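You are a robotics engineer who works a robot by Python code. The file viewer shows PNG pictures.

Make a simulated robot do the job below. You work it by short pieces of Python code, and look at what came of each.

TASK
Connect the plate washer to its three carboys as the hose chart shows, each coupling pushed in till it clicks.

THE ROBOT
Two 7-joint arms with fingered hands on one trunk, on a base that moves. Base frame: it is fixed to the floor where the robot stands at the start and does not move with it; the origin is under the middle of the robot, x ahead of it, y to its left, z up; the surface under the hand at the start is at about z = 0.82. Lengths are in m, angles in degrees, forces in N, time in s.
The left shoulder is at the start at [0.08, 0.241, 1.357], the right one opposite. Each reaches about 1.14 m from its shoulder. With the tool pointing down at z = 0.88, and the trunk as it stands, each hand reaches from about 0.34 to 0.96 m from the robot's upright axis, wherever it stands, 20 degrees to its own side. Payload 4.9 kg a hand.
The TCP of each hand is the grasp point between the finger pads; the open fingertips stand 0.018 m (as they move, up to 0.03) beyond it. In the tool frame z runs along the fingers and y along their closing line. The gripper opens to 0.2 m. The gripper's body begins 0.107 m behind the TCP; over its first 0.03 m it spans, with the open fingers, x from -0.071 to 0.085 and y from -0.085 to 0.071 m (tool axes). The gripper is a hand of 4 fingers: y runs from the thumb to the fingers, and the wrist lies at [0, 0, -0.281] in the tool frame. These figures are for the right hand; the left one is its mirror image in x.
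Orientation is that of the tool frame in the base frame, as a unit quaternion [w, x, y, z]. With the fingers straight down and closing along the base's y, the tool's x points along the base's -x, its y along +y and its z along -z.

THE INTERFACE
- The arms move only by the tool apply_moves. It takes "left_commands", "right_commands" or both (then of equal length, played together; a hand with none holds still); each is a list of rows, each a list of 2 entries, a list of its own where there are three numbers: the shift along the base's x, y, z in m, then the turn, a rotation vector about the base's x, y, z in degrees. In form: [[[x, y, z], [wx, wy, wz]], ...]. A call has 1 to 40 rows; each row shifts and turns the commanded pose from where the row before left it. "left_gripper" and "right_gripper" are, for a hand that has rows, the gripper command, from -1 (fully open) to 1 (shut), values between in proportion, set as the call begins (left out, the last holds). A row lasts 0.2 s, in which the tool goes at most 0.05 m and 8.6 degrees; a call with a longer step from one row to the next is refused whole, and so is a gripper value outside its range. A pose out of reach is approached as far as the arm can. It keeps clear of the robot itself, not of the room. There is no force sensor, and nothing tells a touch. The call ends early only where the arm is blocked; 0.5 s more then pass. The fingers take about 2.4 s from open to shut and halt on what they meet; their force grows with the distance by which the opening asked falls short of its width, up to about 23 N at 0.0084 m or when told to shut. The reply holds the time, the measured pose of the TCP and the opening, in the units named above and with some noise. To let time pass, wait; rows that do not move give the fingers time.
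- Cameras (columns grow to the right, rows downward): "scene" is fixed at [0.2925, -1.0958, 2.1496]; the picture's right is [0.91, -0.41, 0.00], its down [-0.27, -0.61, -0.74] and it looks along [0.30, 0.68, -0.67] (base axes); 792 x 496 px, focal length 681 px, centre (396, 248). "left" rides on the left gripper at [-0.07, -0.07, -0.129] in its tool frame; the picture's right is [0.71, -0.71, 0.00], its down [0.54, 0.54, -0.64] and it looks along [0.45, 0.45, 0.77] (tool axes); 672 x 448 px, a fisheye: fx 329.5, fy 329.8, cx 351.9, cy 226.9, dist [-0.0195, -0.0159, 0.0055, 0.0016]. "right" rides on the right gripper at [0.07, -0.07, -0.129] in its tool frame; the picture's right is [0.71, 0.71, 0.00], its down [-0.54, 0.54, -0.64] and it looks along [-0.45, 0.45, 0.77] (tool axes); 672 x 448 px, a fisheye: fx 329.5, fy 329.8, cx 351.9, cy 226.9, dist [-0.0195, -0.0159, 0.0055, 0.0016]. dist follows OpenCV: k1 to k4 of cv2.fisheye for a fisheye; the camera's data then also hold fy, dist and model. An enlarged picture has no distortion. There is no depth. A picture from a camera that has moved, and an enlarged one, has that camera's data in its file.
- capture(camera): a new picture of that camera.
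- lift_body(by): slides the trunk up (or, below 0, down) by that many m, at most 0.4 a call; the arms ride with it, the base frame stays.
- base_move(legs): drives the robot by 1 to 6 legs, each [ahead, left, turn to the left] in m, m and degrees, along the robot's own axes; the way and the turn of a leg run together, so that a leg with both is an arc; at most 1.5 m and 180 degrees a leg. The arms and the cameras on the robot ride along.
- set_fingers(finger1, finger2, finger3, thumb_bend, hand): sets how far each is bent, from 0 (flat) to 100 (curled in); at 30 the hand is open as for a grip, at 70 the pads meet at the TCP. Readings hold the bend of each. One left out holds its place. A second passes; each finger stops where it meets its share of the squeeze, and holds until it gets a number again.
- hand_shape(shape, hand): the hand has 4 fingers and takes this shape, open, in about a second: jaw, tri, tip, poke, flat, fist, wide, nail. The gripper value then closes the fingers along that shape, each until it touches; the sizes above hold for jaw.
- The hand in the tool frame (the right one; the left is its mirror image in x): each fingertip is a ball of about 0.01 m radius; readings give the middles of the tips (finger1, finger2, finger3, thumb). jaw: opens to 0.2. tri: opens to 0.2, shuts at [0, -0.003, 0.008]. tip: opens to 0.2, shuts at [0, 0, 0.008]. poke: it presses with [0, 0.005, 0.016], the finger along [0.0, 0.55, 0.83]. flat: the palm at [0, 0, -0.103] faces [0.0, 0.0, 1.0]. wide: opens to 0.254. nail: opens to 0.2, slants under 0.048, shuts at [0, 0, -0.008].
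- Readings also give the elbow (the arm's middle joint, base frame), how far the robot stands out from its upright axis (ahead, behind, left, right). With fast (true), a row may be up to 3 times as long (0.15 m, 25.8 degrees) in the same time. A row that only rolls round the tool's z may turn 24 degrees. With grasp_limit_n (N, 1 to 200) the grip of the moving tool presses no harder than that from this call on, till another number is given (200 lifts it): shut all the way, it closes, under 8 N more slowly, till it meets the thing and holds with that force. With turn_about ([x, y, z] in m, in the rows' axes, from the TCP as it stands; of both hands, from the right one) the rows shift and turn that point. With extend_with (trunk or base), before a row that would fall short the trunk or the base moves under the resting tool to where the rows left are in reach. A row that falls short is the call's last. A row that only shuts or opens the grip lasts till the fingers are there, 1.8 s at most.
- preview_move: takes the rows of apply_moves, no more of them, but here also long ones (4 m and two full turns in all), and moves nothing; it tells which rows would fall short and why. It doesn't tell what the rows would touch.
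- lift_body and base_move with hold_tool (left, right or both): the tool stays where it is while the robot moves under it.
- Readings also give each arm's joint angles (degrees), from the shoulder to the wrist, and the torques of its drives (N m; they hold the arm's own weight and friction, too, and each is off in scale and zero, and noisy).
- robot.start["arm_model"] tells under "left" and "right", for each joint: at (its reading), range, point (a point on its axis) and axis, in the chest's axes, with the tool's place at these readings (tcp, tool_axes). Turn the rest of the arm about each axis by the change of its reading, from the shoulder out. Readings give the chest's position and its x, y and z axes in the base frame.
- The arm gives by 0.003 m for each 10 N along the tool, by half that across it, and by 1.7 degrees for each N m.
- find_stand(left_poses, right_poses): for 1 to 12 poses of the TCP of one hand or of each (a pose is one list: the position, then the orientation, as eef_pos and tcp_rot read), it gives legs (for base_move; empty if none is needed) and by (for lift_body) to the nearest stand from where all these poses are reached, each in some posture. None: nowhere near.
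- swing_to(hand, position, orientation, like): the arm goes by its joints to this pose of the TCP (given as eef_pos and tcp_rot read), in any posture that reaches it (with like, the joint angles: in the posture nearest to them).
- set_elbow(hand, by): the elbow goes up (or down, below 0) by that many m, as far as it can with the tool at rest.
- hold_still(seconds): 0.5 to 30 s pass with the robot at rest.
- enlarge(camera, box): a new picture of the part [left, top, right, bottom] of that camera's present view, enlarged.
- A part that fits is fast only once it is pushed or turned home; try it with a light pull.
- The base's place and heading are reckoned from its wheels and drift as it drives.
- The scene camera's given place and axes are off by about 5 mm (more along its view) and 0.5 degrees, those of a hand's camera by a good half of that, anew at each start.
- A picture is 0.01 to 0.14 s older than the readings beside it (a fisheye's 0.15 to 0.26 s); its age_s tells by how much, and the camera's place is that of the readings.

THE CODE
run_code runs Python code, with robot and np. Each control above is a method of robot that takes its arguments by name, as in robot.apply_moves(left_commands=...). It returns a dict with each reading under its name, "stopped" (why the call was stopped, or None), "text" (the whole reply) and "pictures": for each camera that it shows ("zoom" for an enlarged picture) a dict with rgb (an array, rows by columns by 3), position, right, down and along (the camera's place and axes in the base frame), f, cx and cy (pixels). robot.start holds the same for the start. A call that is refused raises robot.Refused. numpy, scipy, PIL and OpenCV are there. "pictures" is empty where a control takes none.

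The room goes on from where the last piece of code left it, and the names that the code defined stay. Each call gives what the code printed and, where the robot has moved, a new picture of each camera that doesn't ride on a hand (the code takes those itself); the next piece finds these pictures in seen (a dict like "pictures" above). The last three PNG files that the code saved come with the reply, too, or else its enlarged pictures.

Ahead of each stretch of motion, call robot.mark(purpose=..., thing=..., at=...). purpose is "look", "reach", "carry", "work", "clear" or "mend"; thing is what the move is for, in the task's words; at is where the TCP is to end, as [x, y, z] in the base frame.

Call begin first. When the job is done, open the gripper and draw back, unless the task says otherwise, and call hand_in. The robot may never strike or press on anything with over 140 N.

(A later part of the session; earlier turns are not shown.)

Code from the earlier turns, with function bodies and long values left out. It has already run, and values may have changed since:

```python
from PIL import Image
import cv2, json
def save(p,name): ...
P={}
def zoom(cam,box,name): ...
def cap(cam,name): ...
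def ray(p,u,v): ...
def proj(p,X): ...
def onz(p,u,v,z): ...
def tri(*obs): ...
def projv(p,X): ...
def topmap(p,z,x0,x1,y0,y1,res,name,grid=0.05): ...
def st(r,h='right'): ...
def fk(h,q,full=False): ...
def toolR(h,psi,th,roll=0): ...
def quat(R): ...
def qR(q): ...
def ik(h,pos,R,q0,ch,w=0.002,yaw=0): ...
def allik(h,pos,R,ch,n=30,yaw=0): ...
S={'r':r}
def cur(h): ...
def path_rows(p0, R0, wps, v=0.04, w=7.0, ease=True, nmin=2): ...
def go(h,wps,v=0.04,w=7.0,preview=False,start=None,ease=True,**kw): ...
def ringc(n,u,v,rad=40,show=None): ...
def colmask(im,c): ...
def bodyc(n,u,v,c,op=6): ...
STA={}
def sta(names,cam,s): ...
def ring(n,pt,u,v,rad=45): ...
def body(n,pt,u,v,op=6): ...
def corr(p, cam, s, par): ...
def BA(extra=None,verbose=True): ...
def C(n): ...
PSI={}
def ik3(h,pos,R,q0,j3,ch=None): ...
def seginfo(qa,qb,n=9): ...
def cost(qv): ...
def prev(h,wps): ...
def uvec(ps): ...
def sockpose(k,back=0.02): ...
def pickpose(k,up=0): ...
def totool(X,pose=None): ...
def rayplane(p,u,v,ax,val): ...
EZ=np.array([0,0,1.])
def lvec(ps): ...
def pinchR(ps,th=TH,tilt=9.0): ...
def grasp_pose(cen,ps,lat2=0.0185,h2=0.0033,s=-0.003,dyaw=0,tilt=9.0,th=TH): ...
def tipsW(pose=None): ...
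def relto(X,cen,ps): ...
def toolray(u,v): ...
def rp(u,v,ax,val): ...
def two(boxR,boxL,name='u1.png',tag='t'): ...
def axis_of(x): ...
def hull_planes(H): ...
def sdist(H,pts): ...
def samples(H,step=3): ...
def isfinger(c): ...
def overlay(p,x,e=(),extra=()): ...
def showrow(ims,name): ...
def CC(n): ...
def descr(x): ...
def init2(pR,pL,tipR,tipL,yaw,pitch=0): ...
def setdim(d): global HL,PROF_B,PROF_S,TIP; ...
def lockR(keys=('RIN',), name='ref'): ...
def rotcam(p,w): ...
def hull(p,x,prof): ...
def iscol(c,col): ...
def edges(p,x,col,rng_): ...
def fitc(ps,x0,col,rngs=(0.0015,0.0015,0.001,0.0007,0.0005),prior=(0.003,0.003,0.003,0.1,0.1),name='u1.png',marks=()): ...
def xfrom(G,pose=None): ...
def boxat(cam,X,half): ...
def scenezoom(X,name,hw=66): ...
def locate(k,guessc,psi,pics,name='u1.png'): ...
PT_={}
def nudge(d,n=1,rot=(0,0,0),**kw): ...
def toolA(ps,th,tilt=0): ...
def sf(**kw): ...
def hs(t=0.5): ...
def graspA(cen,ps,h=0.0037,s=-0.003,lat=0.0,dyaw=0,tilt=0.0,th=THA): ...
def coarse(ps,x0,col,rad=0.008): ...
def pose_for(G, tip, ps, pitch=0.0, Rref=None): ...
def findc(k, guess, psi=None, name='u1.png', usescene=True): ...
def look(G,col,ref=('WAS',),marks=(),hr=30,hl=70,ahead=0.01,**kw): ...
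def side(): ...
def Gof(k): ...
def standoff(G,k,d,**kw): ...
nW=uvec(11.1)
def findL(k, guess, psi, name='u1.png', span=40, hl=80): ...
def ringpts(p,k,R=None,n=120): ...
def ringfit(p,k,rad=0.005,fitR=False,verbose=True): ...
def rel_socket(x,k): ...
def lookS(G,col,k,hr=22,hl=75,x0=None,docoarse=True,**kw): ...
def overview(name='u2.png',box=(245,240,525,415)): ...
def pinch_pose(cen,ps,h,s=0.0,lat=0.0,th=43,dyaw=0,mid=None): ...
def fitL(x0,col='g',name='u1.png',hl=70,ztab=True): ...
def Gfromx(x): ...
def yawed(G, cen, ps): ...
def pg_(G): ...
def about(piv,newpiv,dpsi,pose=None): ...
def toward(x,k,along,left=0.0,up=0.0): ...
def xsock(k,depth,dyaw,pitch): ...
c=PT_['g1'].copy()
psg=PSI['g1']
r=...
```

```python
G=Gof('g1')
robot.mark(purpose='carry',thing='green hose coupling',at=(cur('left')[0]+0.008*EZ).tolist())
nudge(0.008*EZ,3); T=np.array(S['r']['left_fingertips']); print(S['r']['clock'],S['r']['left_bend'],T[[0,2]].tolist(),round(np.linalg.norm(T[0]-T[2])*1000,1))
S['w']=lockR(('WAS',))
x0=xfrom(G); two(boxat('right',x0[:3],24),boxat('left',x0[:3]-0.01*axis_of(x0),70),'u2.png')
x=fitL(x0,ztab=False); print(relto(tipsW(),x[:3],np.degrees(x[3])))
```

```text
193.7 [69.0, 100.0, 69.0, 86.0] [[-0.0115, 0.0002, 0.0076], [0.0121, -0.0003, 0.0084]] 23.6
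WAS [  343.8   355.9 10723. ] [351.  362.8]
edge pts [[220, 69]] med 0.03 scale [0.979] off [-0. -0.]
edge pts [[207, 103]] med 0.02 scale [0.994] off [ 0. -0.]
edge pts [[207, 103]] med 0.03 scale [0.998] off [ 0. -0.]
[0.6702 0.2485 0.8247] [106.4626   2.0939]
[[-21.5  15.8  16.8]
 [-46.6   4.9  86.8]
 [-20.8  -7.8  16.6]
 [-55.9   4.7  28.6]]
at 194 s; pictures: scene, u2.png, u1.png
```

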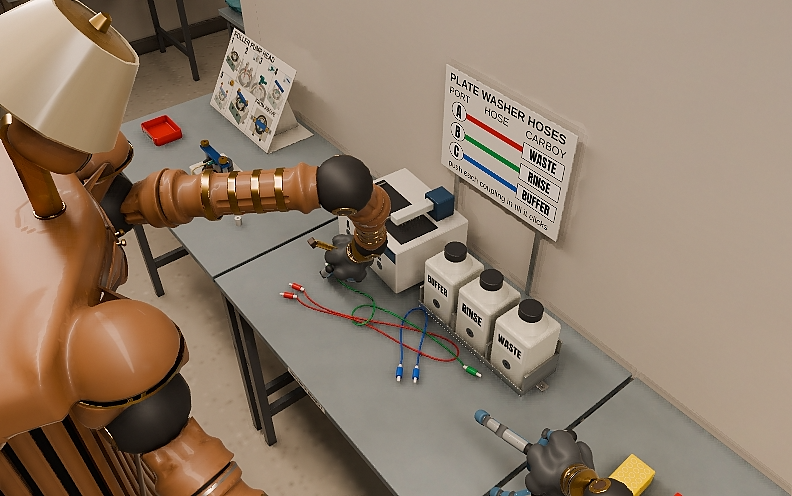

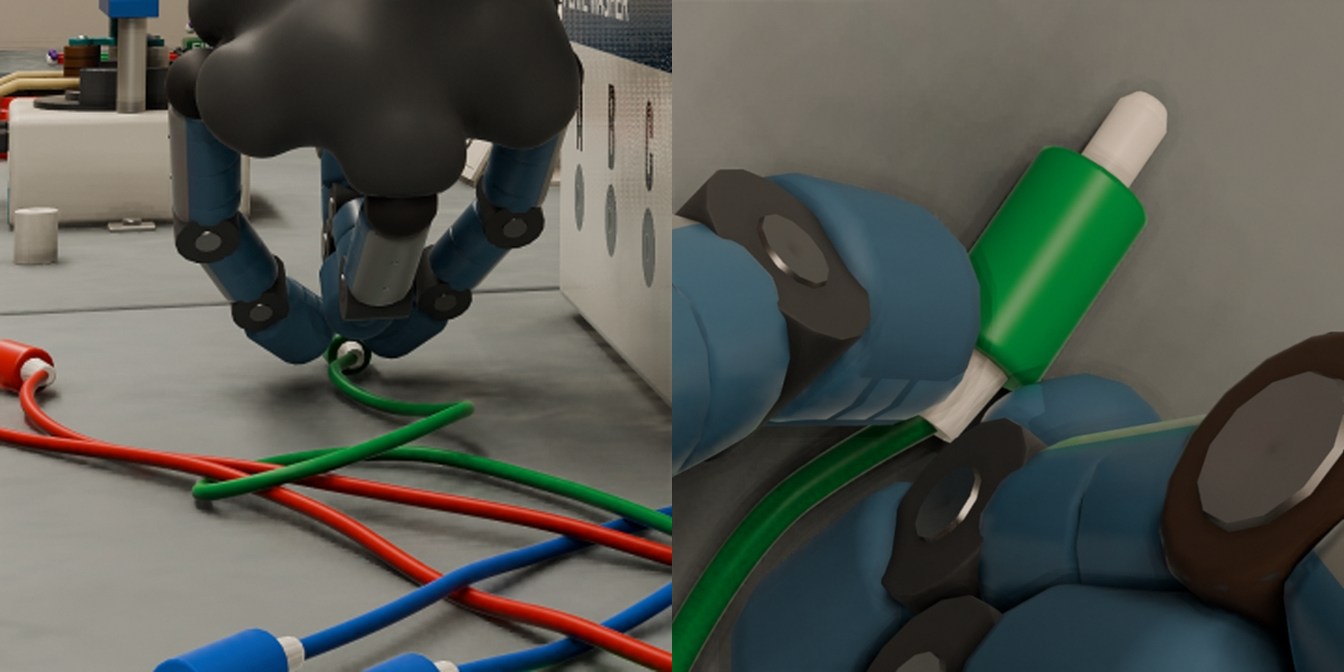

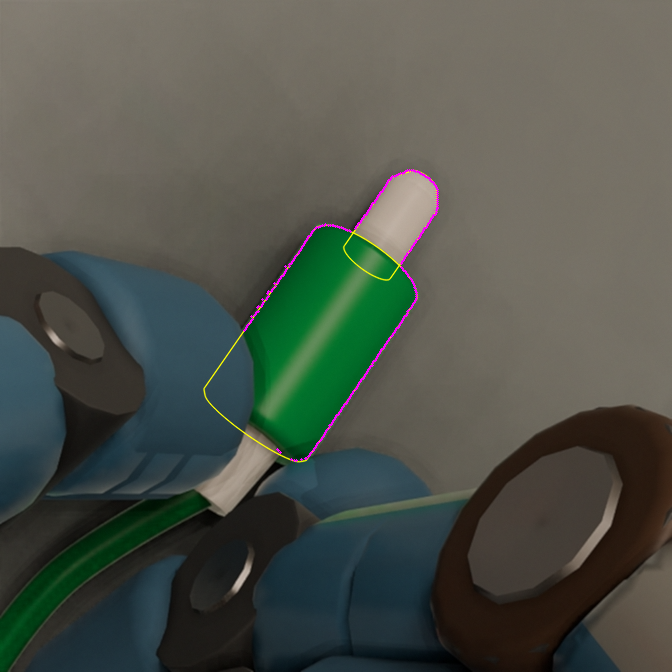

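```python
robot.mark(purpose='mend',thing='green hose coupling',at=(cur('left')[0]-0.007*EZ).tolist())
nudge([0,0,0],1,grasp_limit_n=200)
sf(finger1=67.2,finger3=67.2)
x=findL('g1',PT_['g1'][:2],psg,span=20,hl=60); c=PT_['g1'].copy(); psg=PSI['g1']
pg,Rg=graspA(c,psg,h=0.0047,s=-0.0195,th=38)
r=go('left',[(pg,Rg)],v=0.004,w=3); print(relto(tipsW(),c,psg)[[0,2]])
sf(finger1=69.5,finger3=69.5)
x=findL('g1',c[:2],psg,span=20,hl=60)
print(relto(tipsW(),PT_['g1'],PSI['g1']))
S['w']=lockR(('WAS',))
two(boxat('right',c+0.01*EZ,24),boxat('left',c-0.01*uvec(psg),60),'u2.png')
```

```text
195.7 [67.0, 100.0, 67.0, 86.0] [[-0.0174, 0.0001, 0.0078], [0.0, -0.0235, -0.063], [0.0168, 0.0001, 0.0082], [0.0002, 0.0189, -0.0205]]
edge pts [[266, 119]] med 0.02 scale [0.993] off [-0. -0.]
g1 [0.6687 0.2455 0.8294] 105.61183477160677
[[-18.8  18.1   3.5]
 [-18.7 -16.1   3.1]]
198.3 [69.0, 100.0, 69.0, 87.0] [[-0.0134, -0.0002, 0.0078], [0.0, -0.0235, -0.063], [0.0135, -0.0005, 0.0076], [-0.0008, 0.0201, -0.0219]]
edge pts [[274, 127]] med 0.03 scale [0.996] off [-0. -0.]
g1 [0.6682 0.2466 0.8294] 106.88474032857843
[[-20.6  13.1   2.7]
 [-46.    0.3  72.9]
 [-21.2 -13.8   3. ]
 [-55.2   1.4  13.7]]
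WAS [  344.4   356.9 10719. ] [351.2 362.9]
at 198 s; pictures: scene, u1.png, u2.png
```

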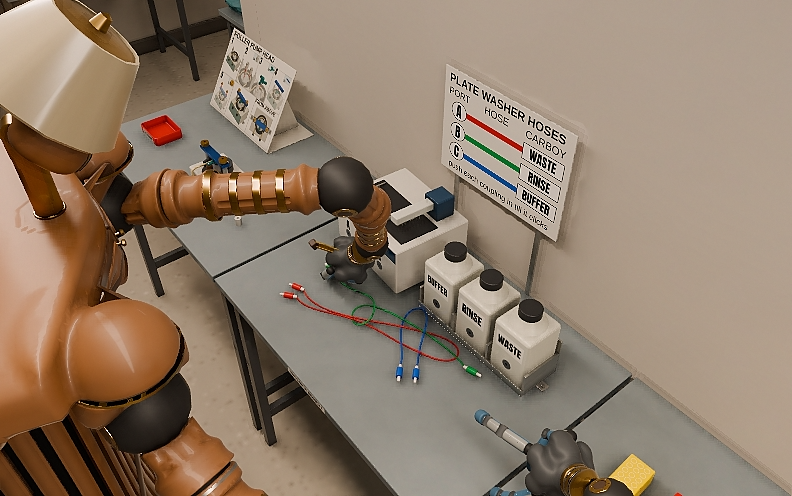

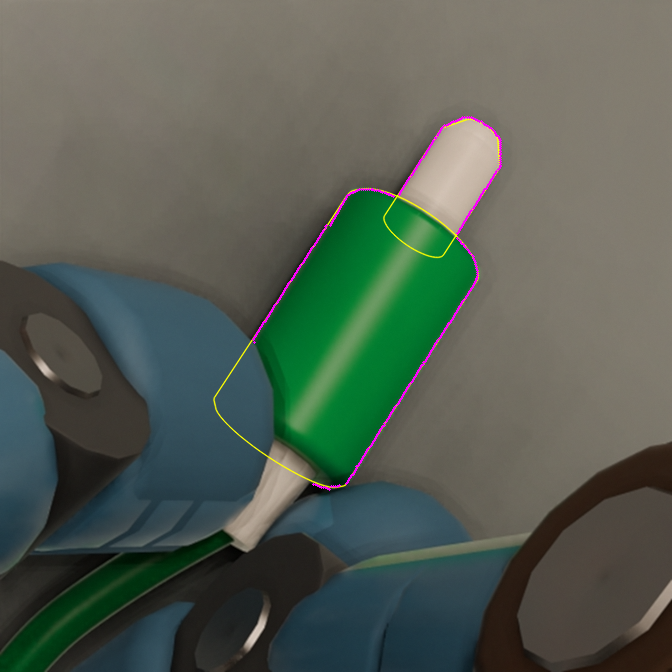

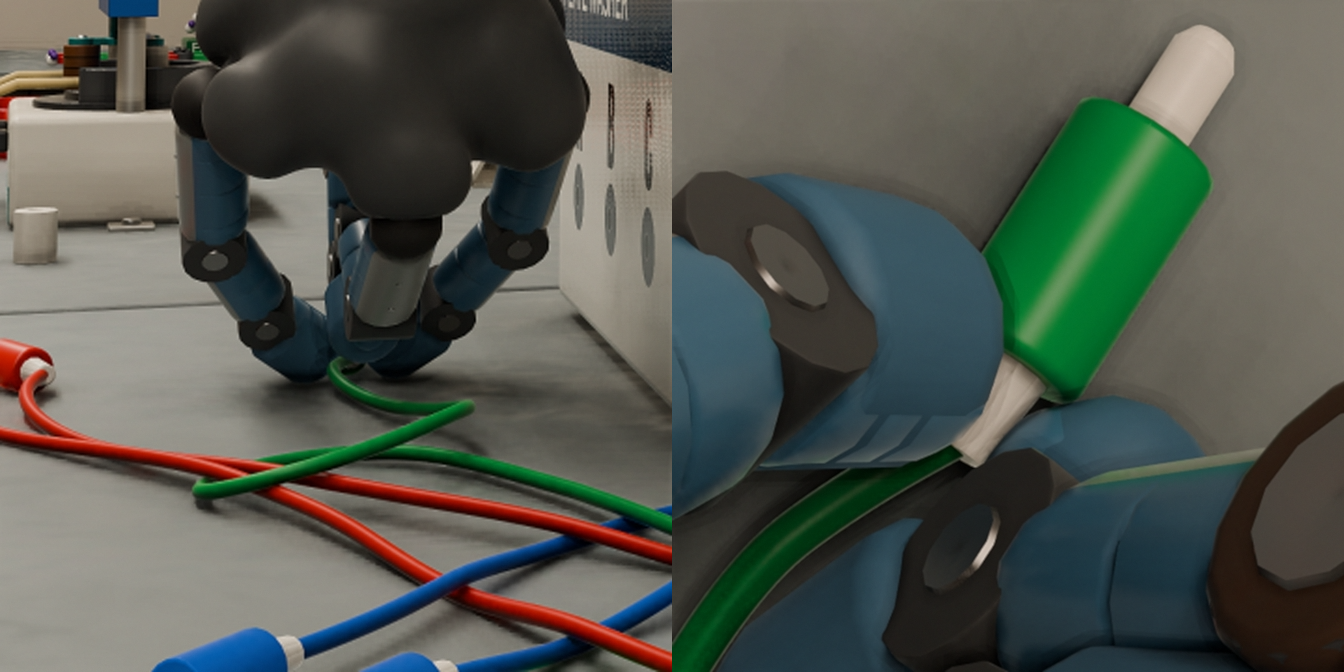

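```python
def gap():
    T=np.array(S['r']['left_fingertips']); print(S['r']['clock'],S['r']['left_bend'],(T[[0,2]]*1000).round(1).tolist(),'gap',round(np.linalg.norm(T[0]-T[2])*1000,1))
G=Gof('g1'); pg_(G)
robot.mark(purpose='carry',thing='green hose coupling',at=(cur('left')[0]+0.008*EZ).tolist())
nudge(0.008*EZ,3); gap()
S['w']=lockR(('WAS',))
x0=xfrom(G); two(boxat('right',x0[:3],24),boxat('left',x0[:3]-0.01*axis_of(x0),60),'u2.png')
x=fitL(x0,ztab=False); print(relto(tipsW(),x[:3],np.degrees(x[3]))); pg_(Gfromx(x))
```

```text
G centre [ -0.8 -15.1  22.8] axis [-0.027 -0.79   0.613]
199.4 [69.0, 100.0, 69.0, 87.0] [[-12.9, 0.1, 7.7], [11.1, -0.6, 8.3]] gap 24.0
WAS [  344.    356.4 10734. ] [350.9 363.5]
edge pts [[31, 3]] med 0.05 scale [0.993] off [-0. -0.]
edge pts [[213, 104]] med 0.0 scale [0.989] off [-0. -0.]
edge pts [[213, 104]] med 0.01 scale [0.996] off [ 0. -0.]
[0.669  0.2483 0.8266] [107.2669   2.1372]
[[-22.   13.1  13.6]
 [-47.    0.9  83.9]
 [-21.9 -10.9  13.5]
 [-54.7   1.7  25. ]]
G centre [-0.5 -9.4 32.1] axis [-0.034 -0.813  0.581]
at 199 s; pictures: scene, u2.png, u1.png
```

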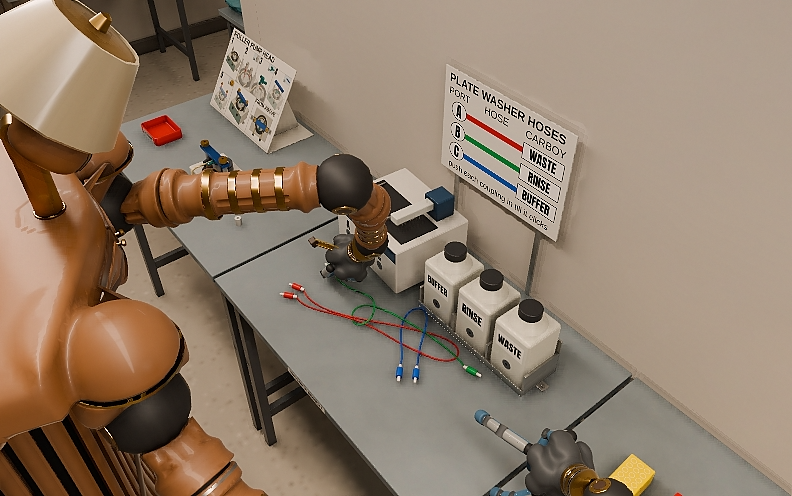

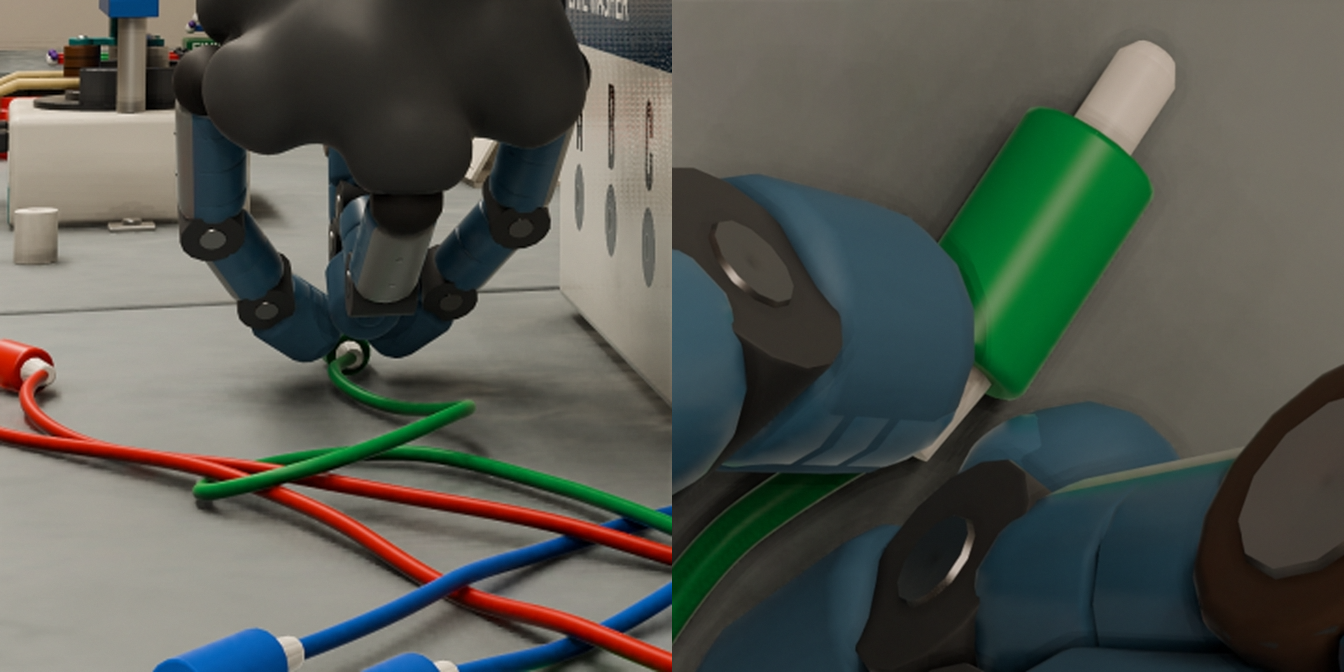

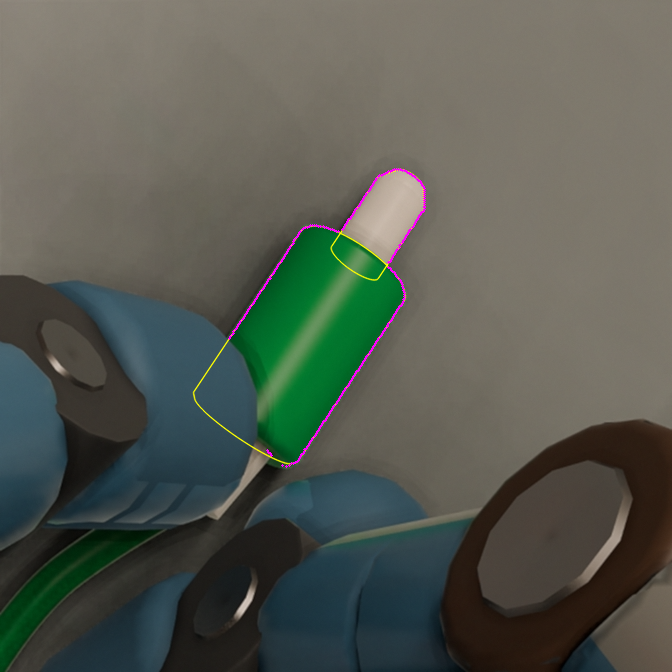

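```python
robot.mark(purpose='mend',thing='green hose coupling',at=(cur('left')[0]-0.005*EZ).tolist())
sf(finger1=67.8,finger3=67.8)
c=PT_['g1'].copy(); psg=PSI['g1']
pg,Rg=graspA(c,psg,h=0.0060,s=-0.0195,th=38)
r=go('left',[(pg,Rg)],v=0.003,w=3); print(relto(tipsW(),c,psg)[[0,2]])
BX=boxat('right',c+0.01*EZ,24)
old=P['tR']['rgb'][::-1,::-1].copy()
a=robot.enlarge(camera='right',box=BX)['pictures']['zoom']['rgb'][::-1,::-1]
Image.fromarray(np.vstack([old[320:410,230:470],a[320:410,230:470]])).resize((1200,900),Image.LANCZOS).save('u1.png')
```

```text
200.7 [67.0, 100.0, 67.0, 87.0] [[-0.0176, 0.0005, 0.0077], [0.0, -0.0235, -0.063], [0.0168, -0.0003, 0.0081], [0.0005, 0.0205, -0.0218]]
[[-18.9  18.9   6.5]
 [-17.9 -15.5   6.7]]
at 202 s; pictures: scene, u1.png
```

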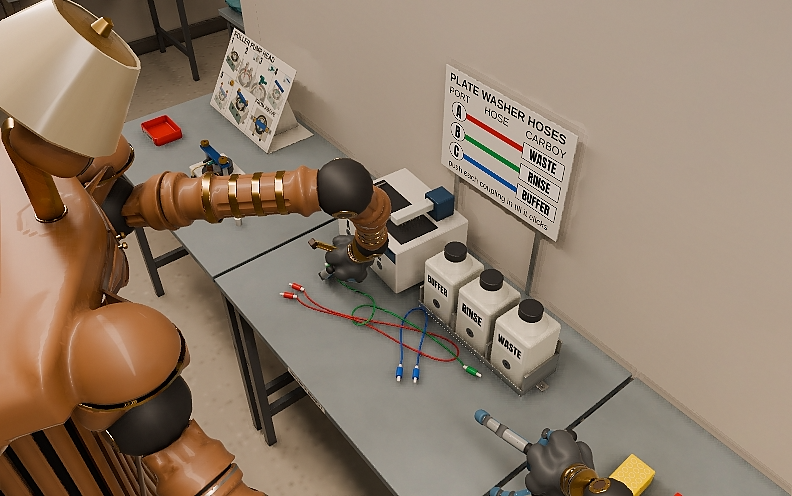

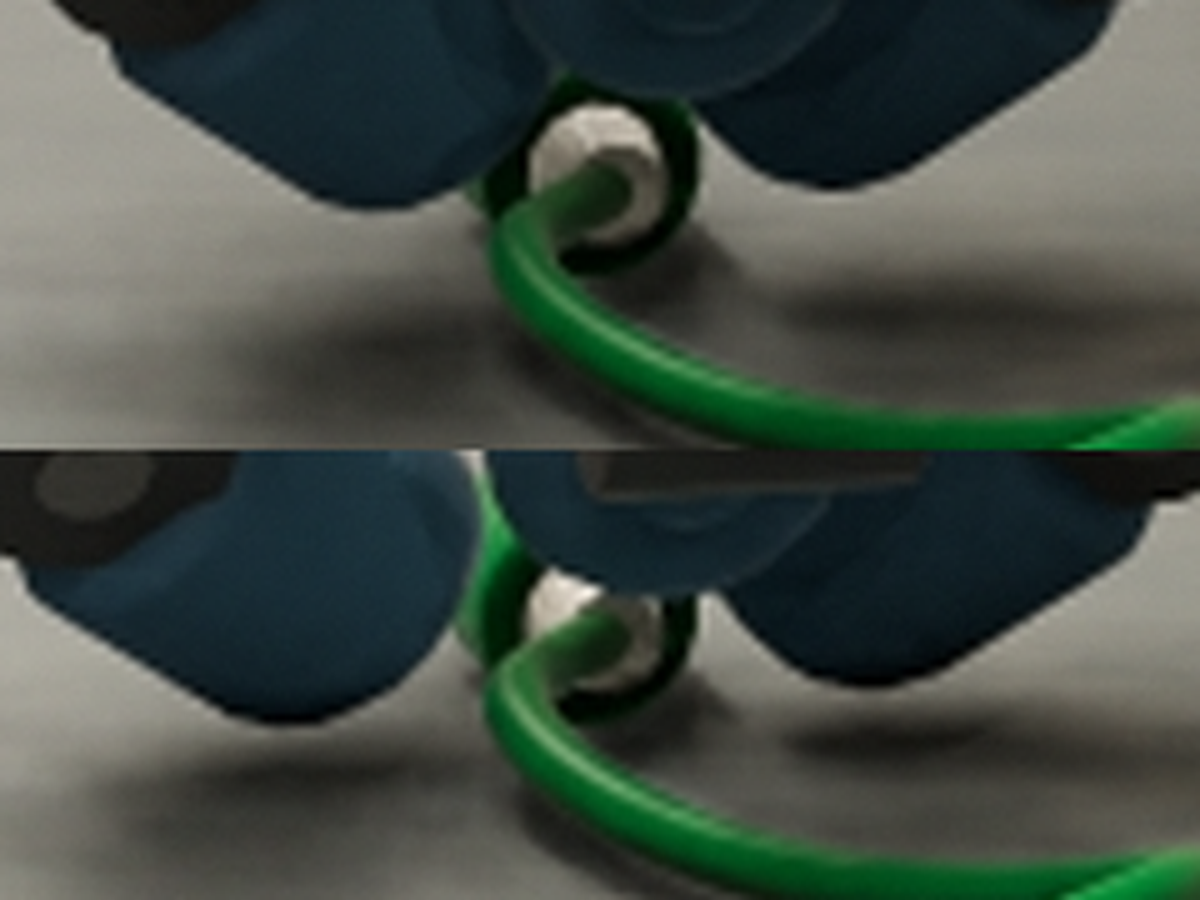

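```python
S['w']=lockR(('WAS',))
p=robot.enlarge(camera='right',box=BX)['pictures']['zoom']; P['tR']=p; STA['tR']=('right',None); q=rotcam(CC('tR'),S['w'])
K=5; im=cv2.resize(np.ascontiguousarray(p['rgb']),None,fx=K,fy=K,interpolation=cv2.INTER_CUBIC)
im=np.clip(255*(im/255.)**0.6,0,255).astype(np.uint8)
def circ(X,r,col):
    u,v=proj(q,X); rr=r*q['f']/np.linalg.norm(X-q['position']); cv2.circle(im,(int((u+.5)*K),int((v+.5)*K)),int(rr*K),col,1); cv2.drawMarker(im,(int((u+.5)*K),int((v+.5)*K)),col,cv2.MARKER_CROSS,10,1)
T=tipsW()
for i in (0,2,3): circ(T[i],0.010,(255,255,0))
circ(c-0.01285*uvec(psg),0.0078,(255,0,255))
for i in (0,2): circ(np.r_[T[i][:2],0.8215],0.0005,(0,255,255))
print(q['f'],np.linalg.norm(T[0]-q['position'])/q['f'])
im=im[::-1,::-1]; Image.fromarray(im[250*K:410*K,210*K:500*K]).save('u1.png')
```

```text
WAS [  344.5   356.6 10715. ] [351.2 363. ]
2506.8 0.00037372623844681303
at 202 s; pictures: u1.png
```

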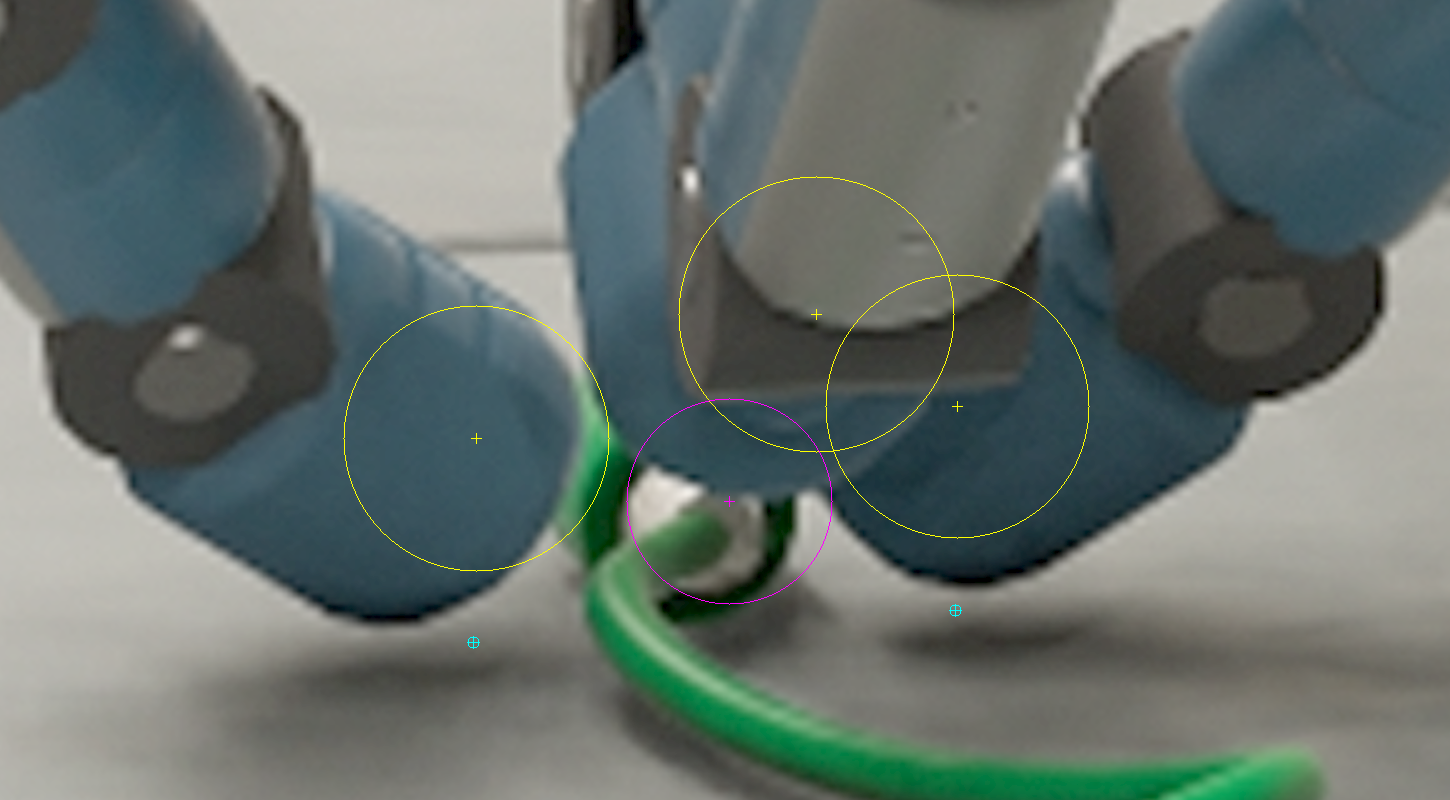

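```python
c=PT_['g1'].copy(); psg=PSI['g1']
pa,Ra=graspA(c,psg,h=0.0060,s=-0.002,th=38)
pb,Rb=graspA(c+0.026*lvec(psg)+0.004*uvec(psg),psg+4,h=0.0055,s=-0.002,th=38)
Rt=toolR('left',112,10); pt=np.array([0.635,0.235,0.965])
go('left',[(pa,Ra),(pb,Rb),(pb+0.04*EZ,Rb),(pt,Rt)],v=0.015,w=7,preview=True)
robot.mark(purpose='mend',thing='green hose coupling',at=pb.tolist())
r=go('left',[(pa,Ra),(pb,Rb)],v=0.01,w=5)
sf(finger1=60,finger3=60)
robot.mark(purpose='reach',thing='green hose coupling',at=pt.tolist())
r=go('left',[(pb+0.04*EZ,Rb),(pt,Rt)],v=0.03,w=7); st(r,'left')
S['w']=lockR(('WAS',))
x=findc('g1',(c+0.026*lvec(psg))[:2],psi=112); print(0.7947-nW@PT_['g1'])
```

```text
22 every row is in reach
left fingertips at the last pose, as now bent (base frame): [[0.629, 0.251, 0.96], [0.662, 0.233, 1.028], [0.641, 0.22, 0.955], [0.619, 0.223, 0.989]]
205.3 [60.0, 100.0, 60.0, 85.0] [[-0.0338, 0.0005, 0.0075], [0.0, -0.0235, -0.063], [0.0346, -0.0009, 0.0077], [0.0, 0.0191, -0.02]]
t 209.3 stop None pos [0.6357, 0.2345, 0.9657] q [-0.05, 0.826, -0.556, -0.073] open 0.0351 bend [60.0, 100.0, 60.0, 85.0]
 tips [[-0.0346, -0.0005, 0.0083], [-0.0002, -0.0245, -0.0634], [0.0346, -0.0009, 0.0077], [-0.0005, 0.0195, -0.0208]] J [-16.0, 123.3, 139.2, 119.6, 61.8, 26.8, -47.3]
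WAS [  344.3   356.3 10709. ] [350.1 362.3]
edge pts [[67, 0], [60, 20]] med 0.01 scale [0.996 0.996] off [ 0.4 -0.4  0.4 -0.4]
g1 [0.6427 0.238  0.829 ] [114.3942   0.252 ]
0.11819613590999789
at 209 s; pictures: scene, u1.png
```

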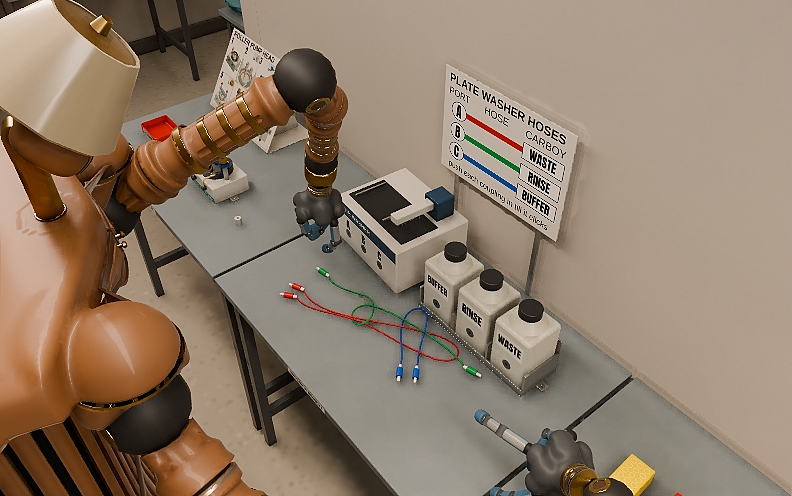

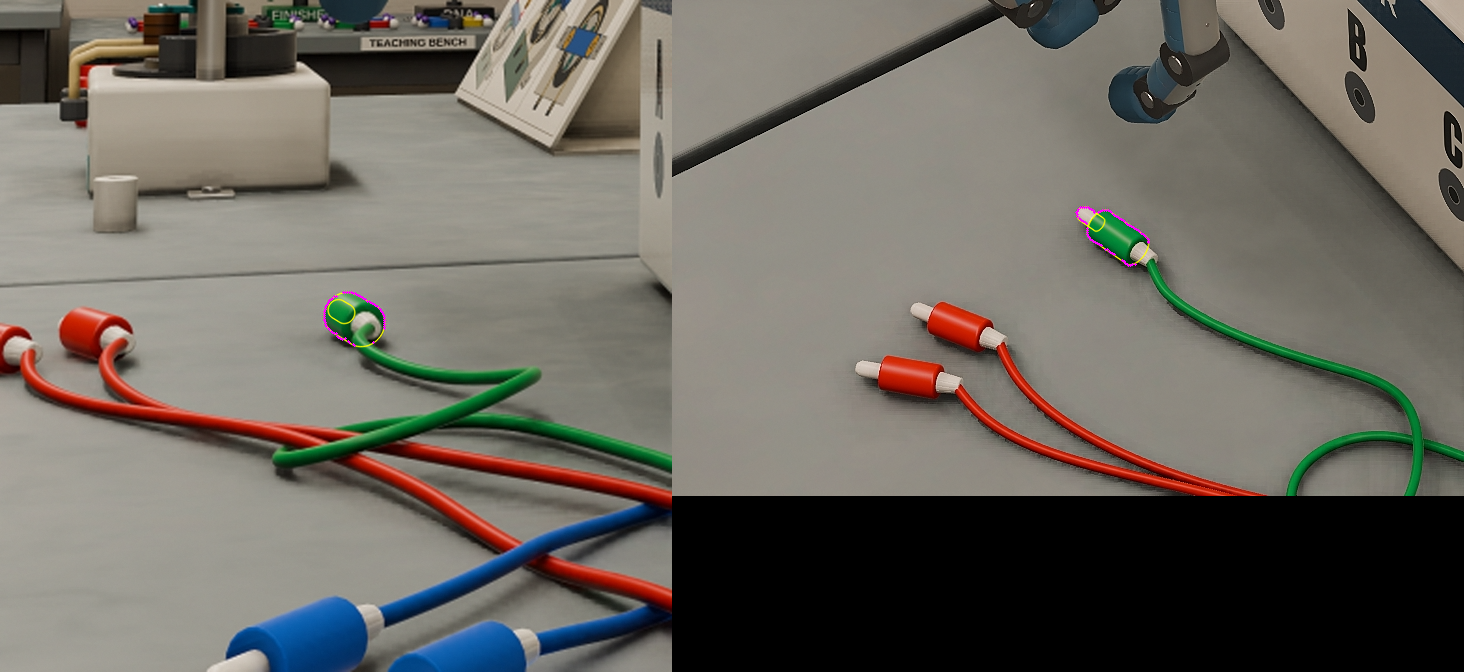

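```python
def fg(r=None):
    r=r or S['r']; S['r']=r; print(r['clock'],r['left_shape'],'open',r['left_opening'],r['left_bend'],(np.array(r['left_fingertips'])*1000).round(1).tolist())
fg()
fg(robot.hand_shape(shape='nail',hand='left'))
fg(nudge([0,0,0],1,left_gripper=0.72))
fg(robot.hold_still(seconds=0.5))
pp=cur('left')[0]
two(boxat('right',pp+0.04*EZ,60),[120,40,540,448],'u1.png')
```

```text
209.3 fingers open 0.0351 [60.0, 100.0, 60.0, 85.0] [[-34.6, -0.5, 8.3], [-0.2, -24.5, -63.4], [34.6, -0.9, 7.7], [-0.5, 19.5, -20.8]]
210.2 nail open 0.187 [12.0, 33.0, 12.0, 33.0] [[-136.1, 0.0, -6.1], [-0.5, 101.3, 11.1], [136.1, -0.1, -5.3], [-0.2, -106.8, 9.7]]
214.1 nail open 0.0279 [0.0, 71.0, 0.0, 59.0] [[-144.7, 0.1, -12.5], [0.4, 22.1, -7.7], [144.1, 0.2, -12.9], [0.0, -24.7, -7.7]]
214.6 nail open 0.028 [0.0, 71.0, 0.0, 59.0] [[-144.7, 0.1, -12.5], [0.4, 22.1, -7.7], [145.5, -0.1, -12.6], [0.0, -24.7, -7.7]]
at 215 s; pictures: scene, u1.png
```

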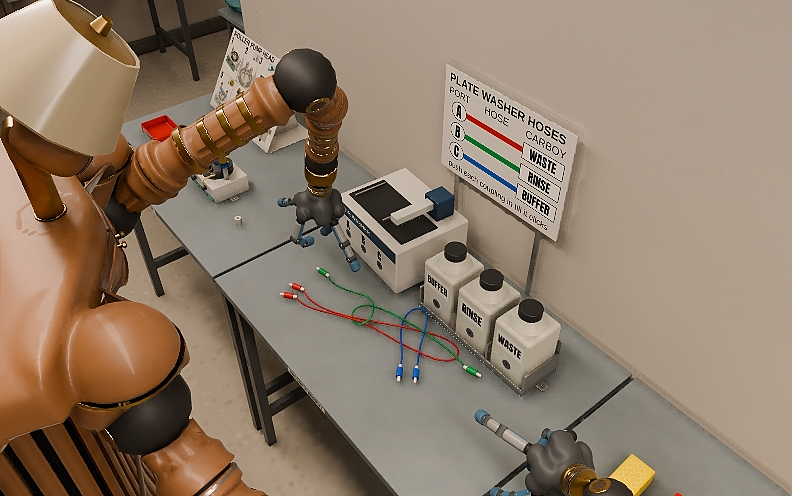

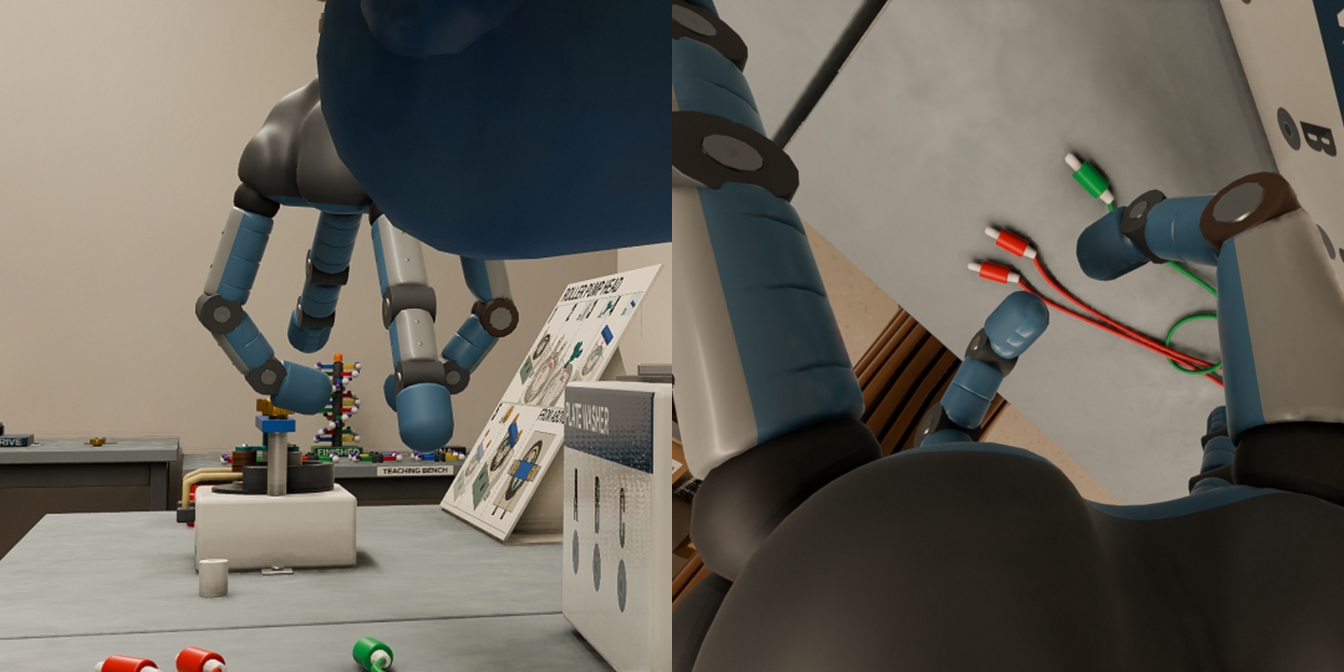

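```python
sf(finger1=100); fg()
for i in range(3):
    if S['r']['left_bend'][0]<97: fg(robot.hold_still(seconds=0.7))
sf(finger3=100); fg()
fg(robot.hold_still(seconds=0.7))
two(boxat('right',pp+0.04*EZ,45),[120,40,540,448],'u1.png')
```

```text
215.9 [30.0, 71.0, 0.0, 59.0] [[-0.1064, 0.0006, 0.0105], [0.0004, 0.0221, -0.0077], [0.1452, -0.0004, -0.0118], [0.0, -0.0247, -0.0077]]
215.9 fingers open 0.0963 [30.0, 71.0, 0.0, 59.0] [[-106.4, 0.6, 10.5], [0.4, 22.1, -7.7], [145.2, -0.4, -11.8], [0.0, -24.7, -7.7]]
216.6 fingers open 0.0698 [42.0, 71.0, 0.0, 59.0] [[-76.9, 0.1, 19.2], [0.4, 22.1, -7.7], [145.2, -0.4, -11.8], [0.0, -24.7, -7.7]]
217.3 fingers open 0.0426 [53.0, 71.0, 0.0, 59.0] [[-45.4, -0.2, 17.7], [0.4, 22.1, -7.7], [145.2, -0.4, -11.8], [0.0, -24.7, -7.7]]
218.0 fingers open 0.019 [66.0, 71.0, 0.0, 57.0] [[-18.5, 0.2, 8.7], [0.4, 22.1, -7.7], [145.2, -0.4, -11.8], [0.0, -24.7, -7.7]]
219.3 [87.0, 71.0, 30.0, 57.0] [[0.0231, 0.0002, -0.0241], [0.0004, 0.0221, -0.0077], [0.1077, 0.0, 0.0116], [0.0, -0.0247, -0.0077]]
219.3 fingers open 0.022 [87.0, 71.0, 30.0, 57.0] [[23.1, 0.2, -24.1], [0.4, 22.1, -7.7], [107.7, 0.0, 11.6], [0.0, -24.7, -7.7]]
220.0 fingers open 0.0287 [91.0, 71.0, 41.0, 57.0] [[25.6, 0.2, -32.9], [0.4, 22.1, -7.7], [78.6, -0.9, 18.0], [0.0, -24.7, -7.7]]
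at 220 s; pictures: scene, u1.png
```

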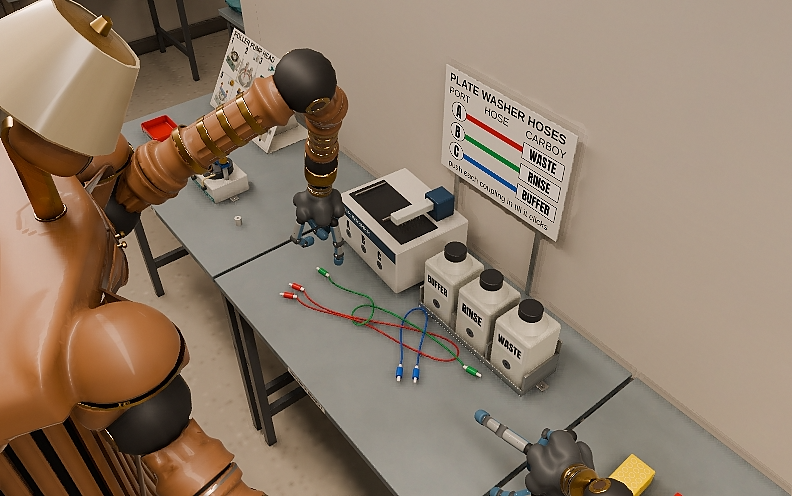

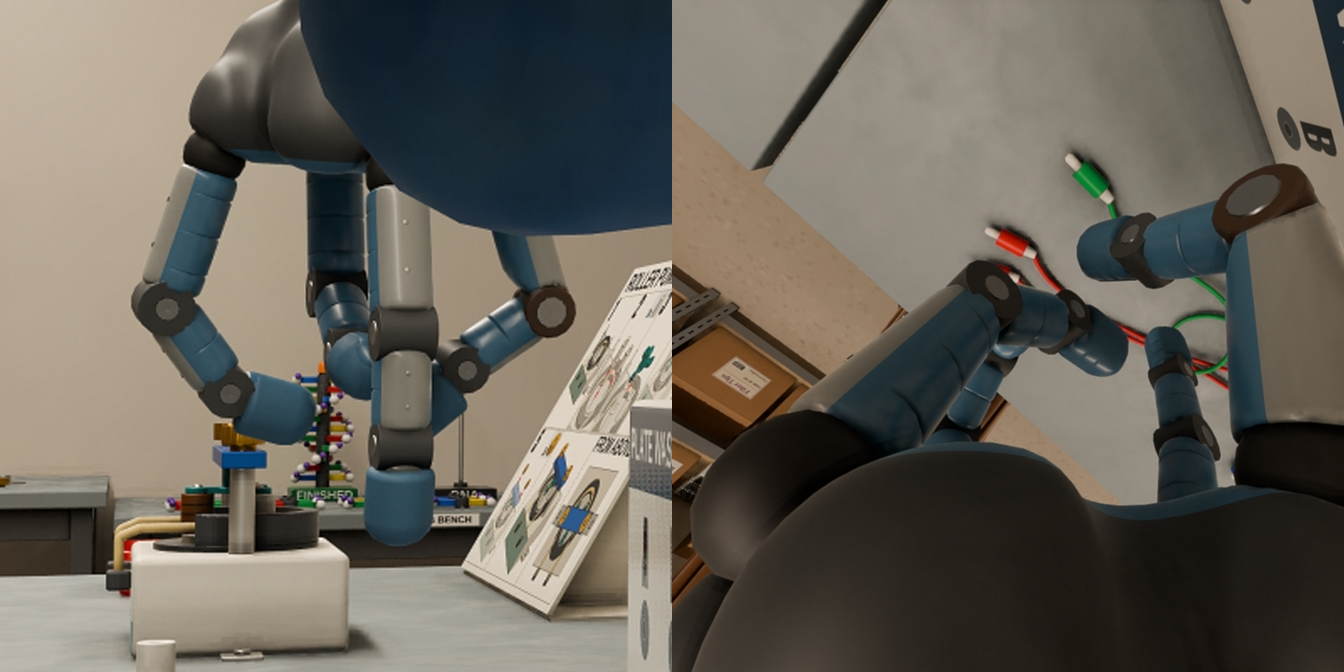

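```python
fg(robot.hold_still(seconds=1.5)); fg(robot.hold_still(seconds=1.0))
two(boxat('right',pp+0.03*EZ,35),[200,100,560,420],'u1.png')
p=scenezoom(pp+0.03*EZ,'tS',hw=40); Image.fromarray(P['tS']['rgb']).save('u2.png')
```

```text
221.5 fingers open 0.0429 [98.0, 71.0, 69.0, 57.0] [[27.2, 0.1, -53.3], [0.4, 22.1, -7.7], [15.2, -0.1, 6.9], [0.0, -24.7, -7.7]]
222.5 fingers open 0.0455 [100.0, 71.0, 83.0, 60.0] [[24.8, -0.1, -58.4], [0.4, 22.1, -7.7], [-14.7, 0.3, -15.4], [0.0, -24.7, -7.7]]
at 222 s; pictures: scene, u1.png, u2.png
```

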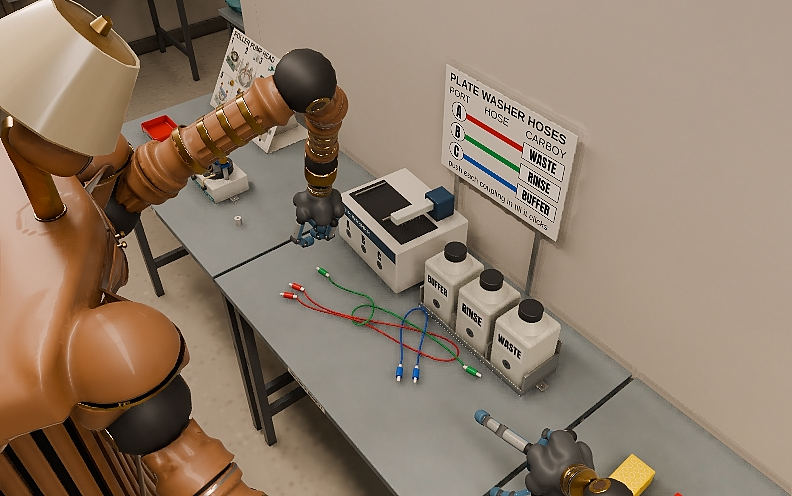

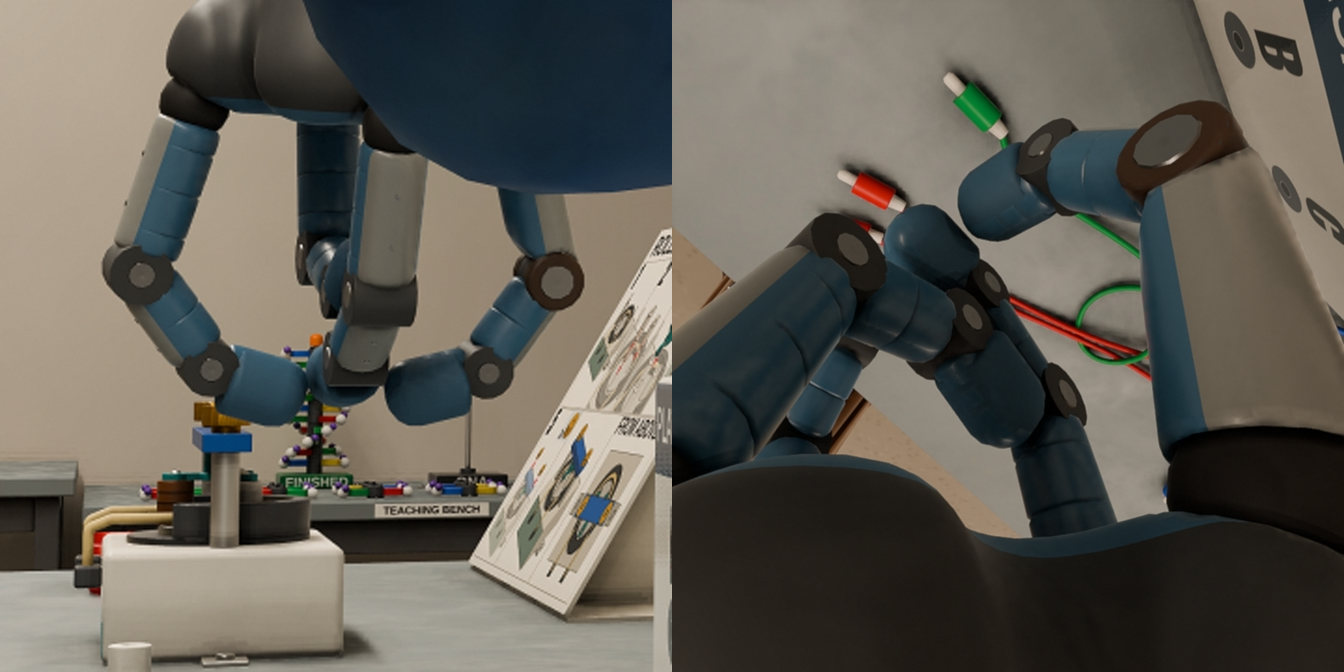

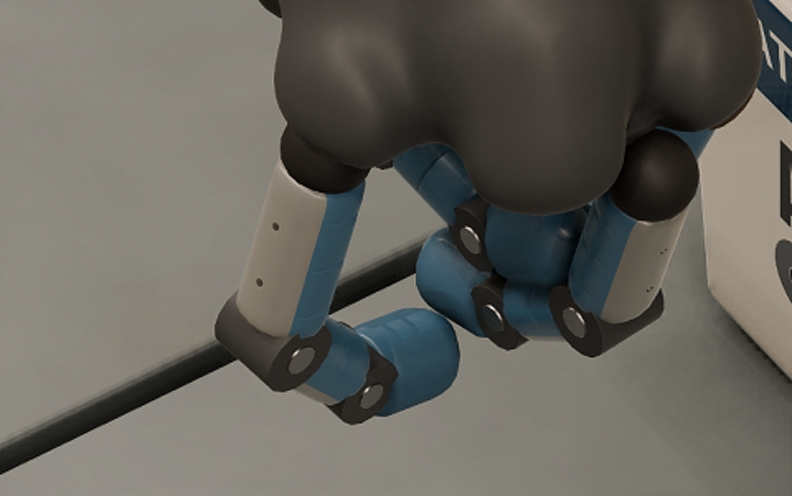

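```python
fg(robot.hold_still(seconds=1.5))
two(boxat('right',pp+0.03*EZ,35),[200,100,560,420],'u1.png')
p=scenezoom(pp+0.03*EZ,'tS',hw=40); Image.fromarray(P['tS']['rgb']).save('u2.png')
```

```text
224.0 fingers open 0.0465 [100.0, 71.0, 86.0, 61.0] [[23.9, -0.4, -59.3], [0.4, 22.1, -7.7], [-17.9, -0.1, -25.5], [0.0, -24.7, -7.7]]
at 224 s; pictures: scene, u1.png, u2.png
```

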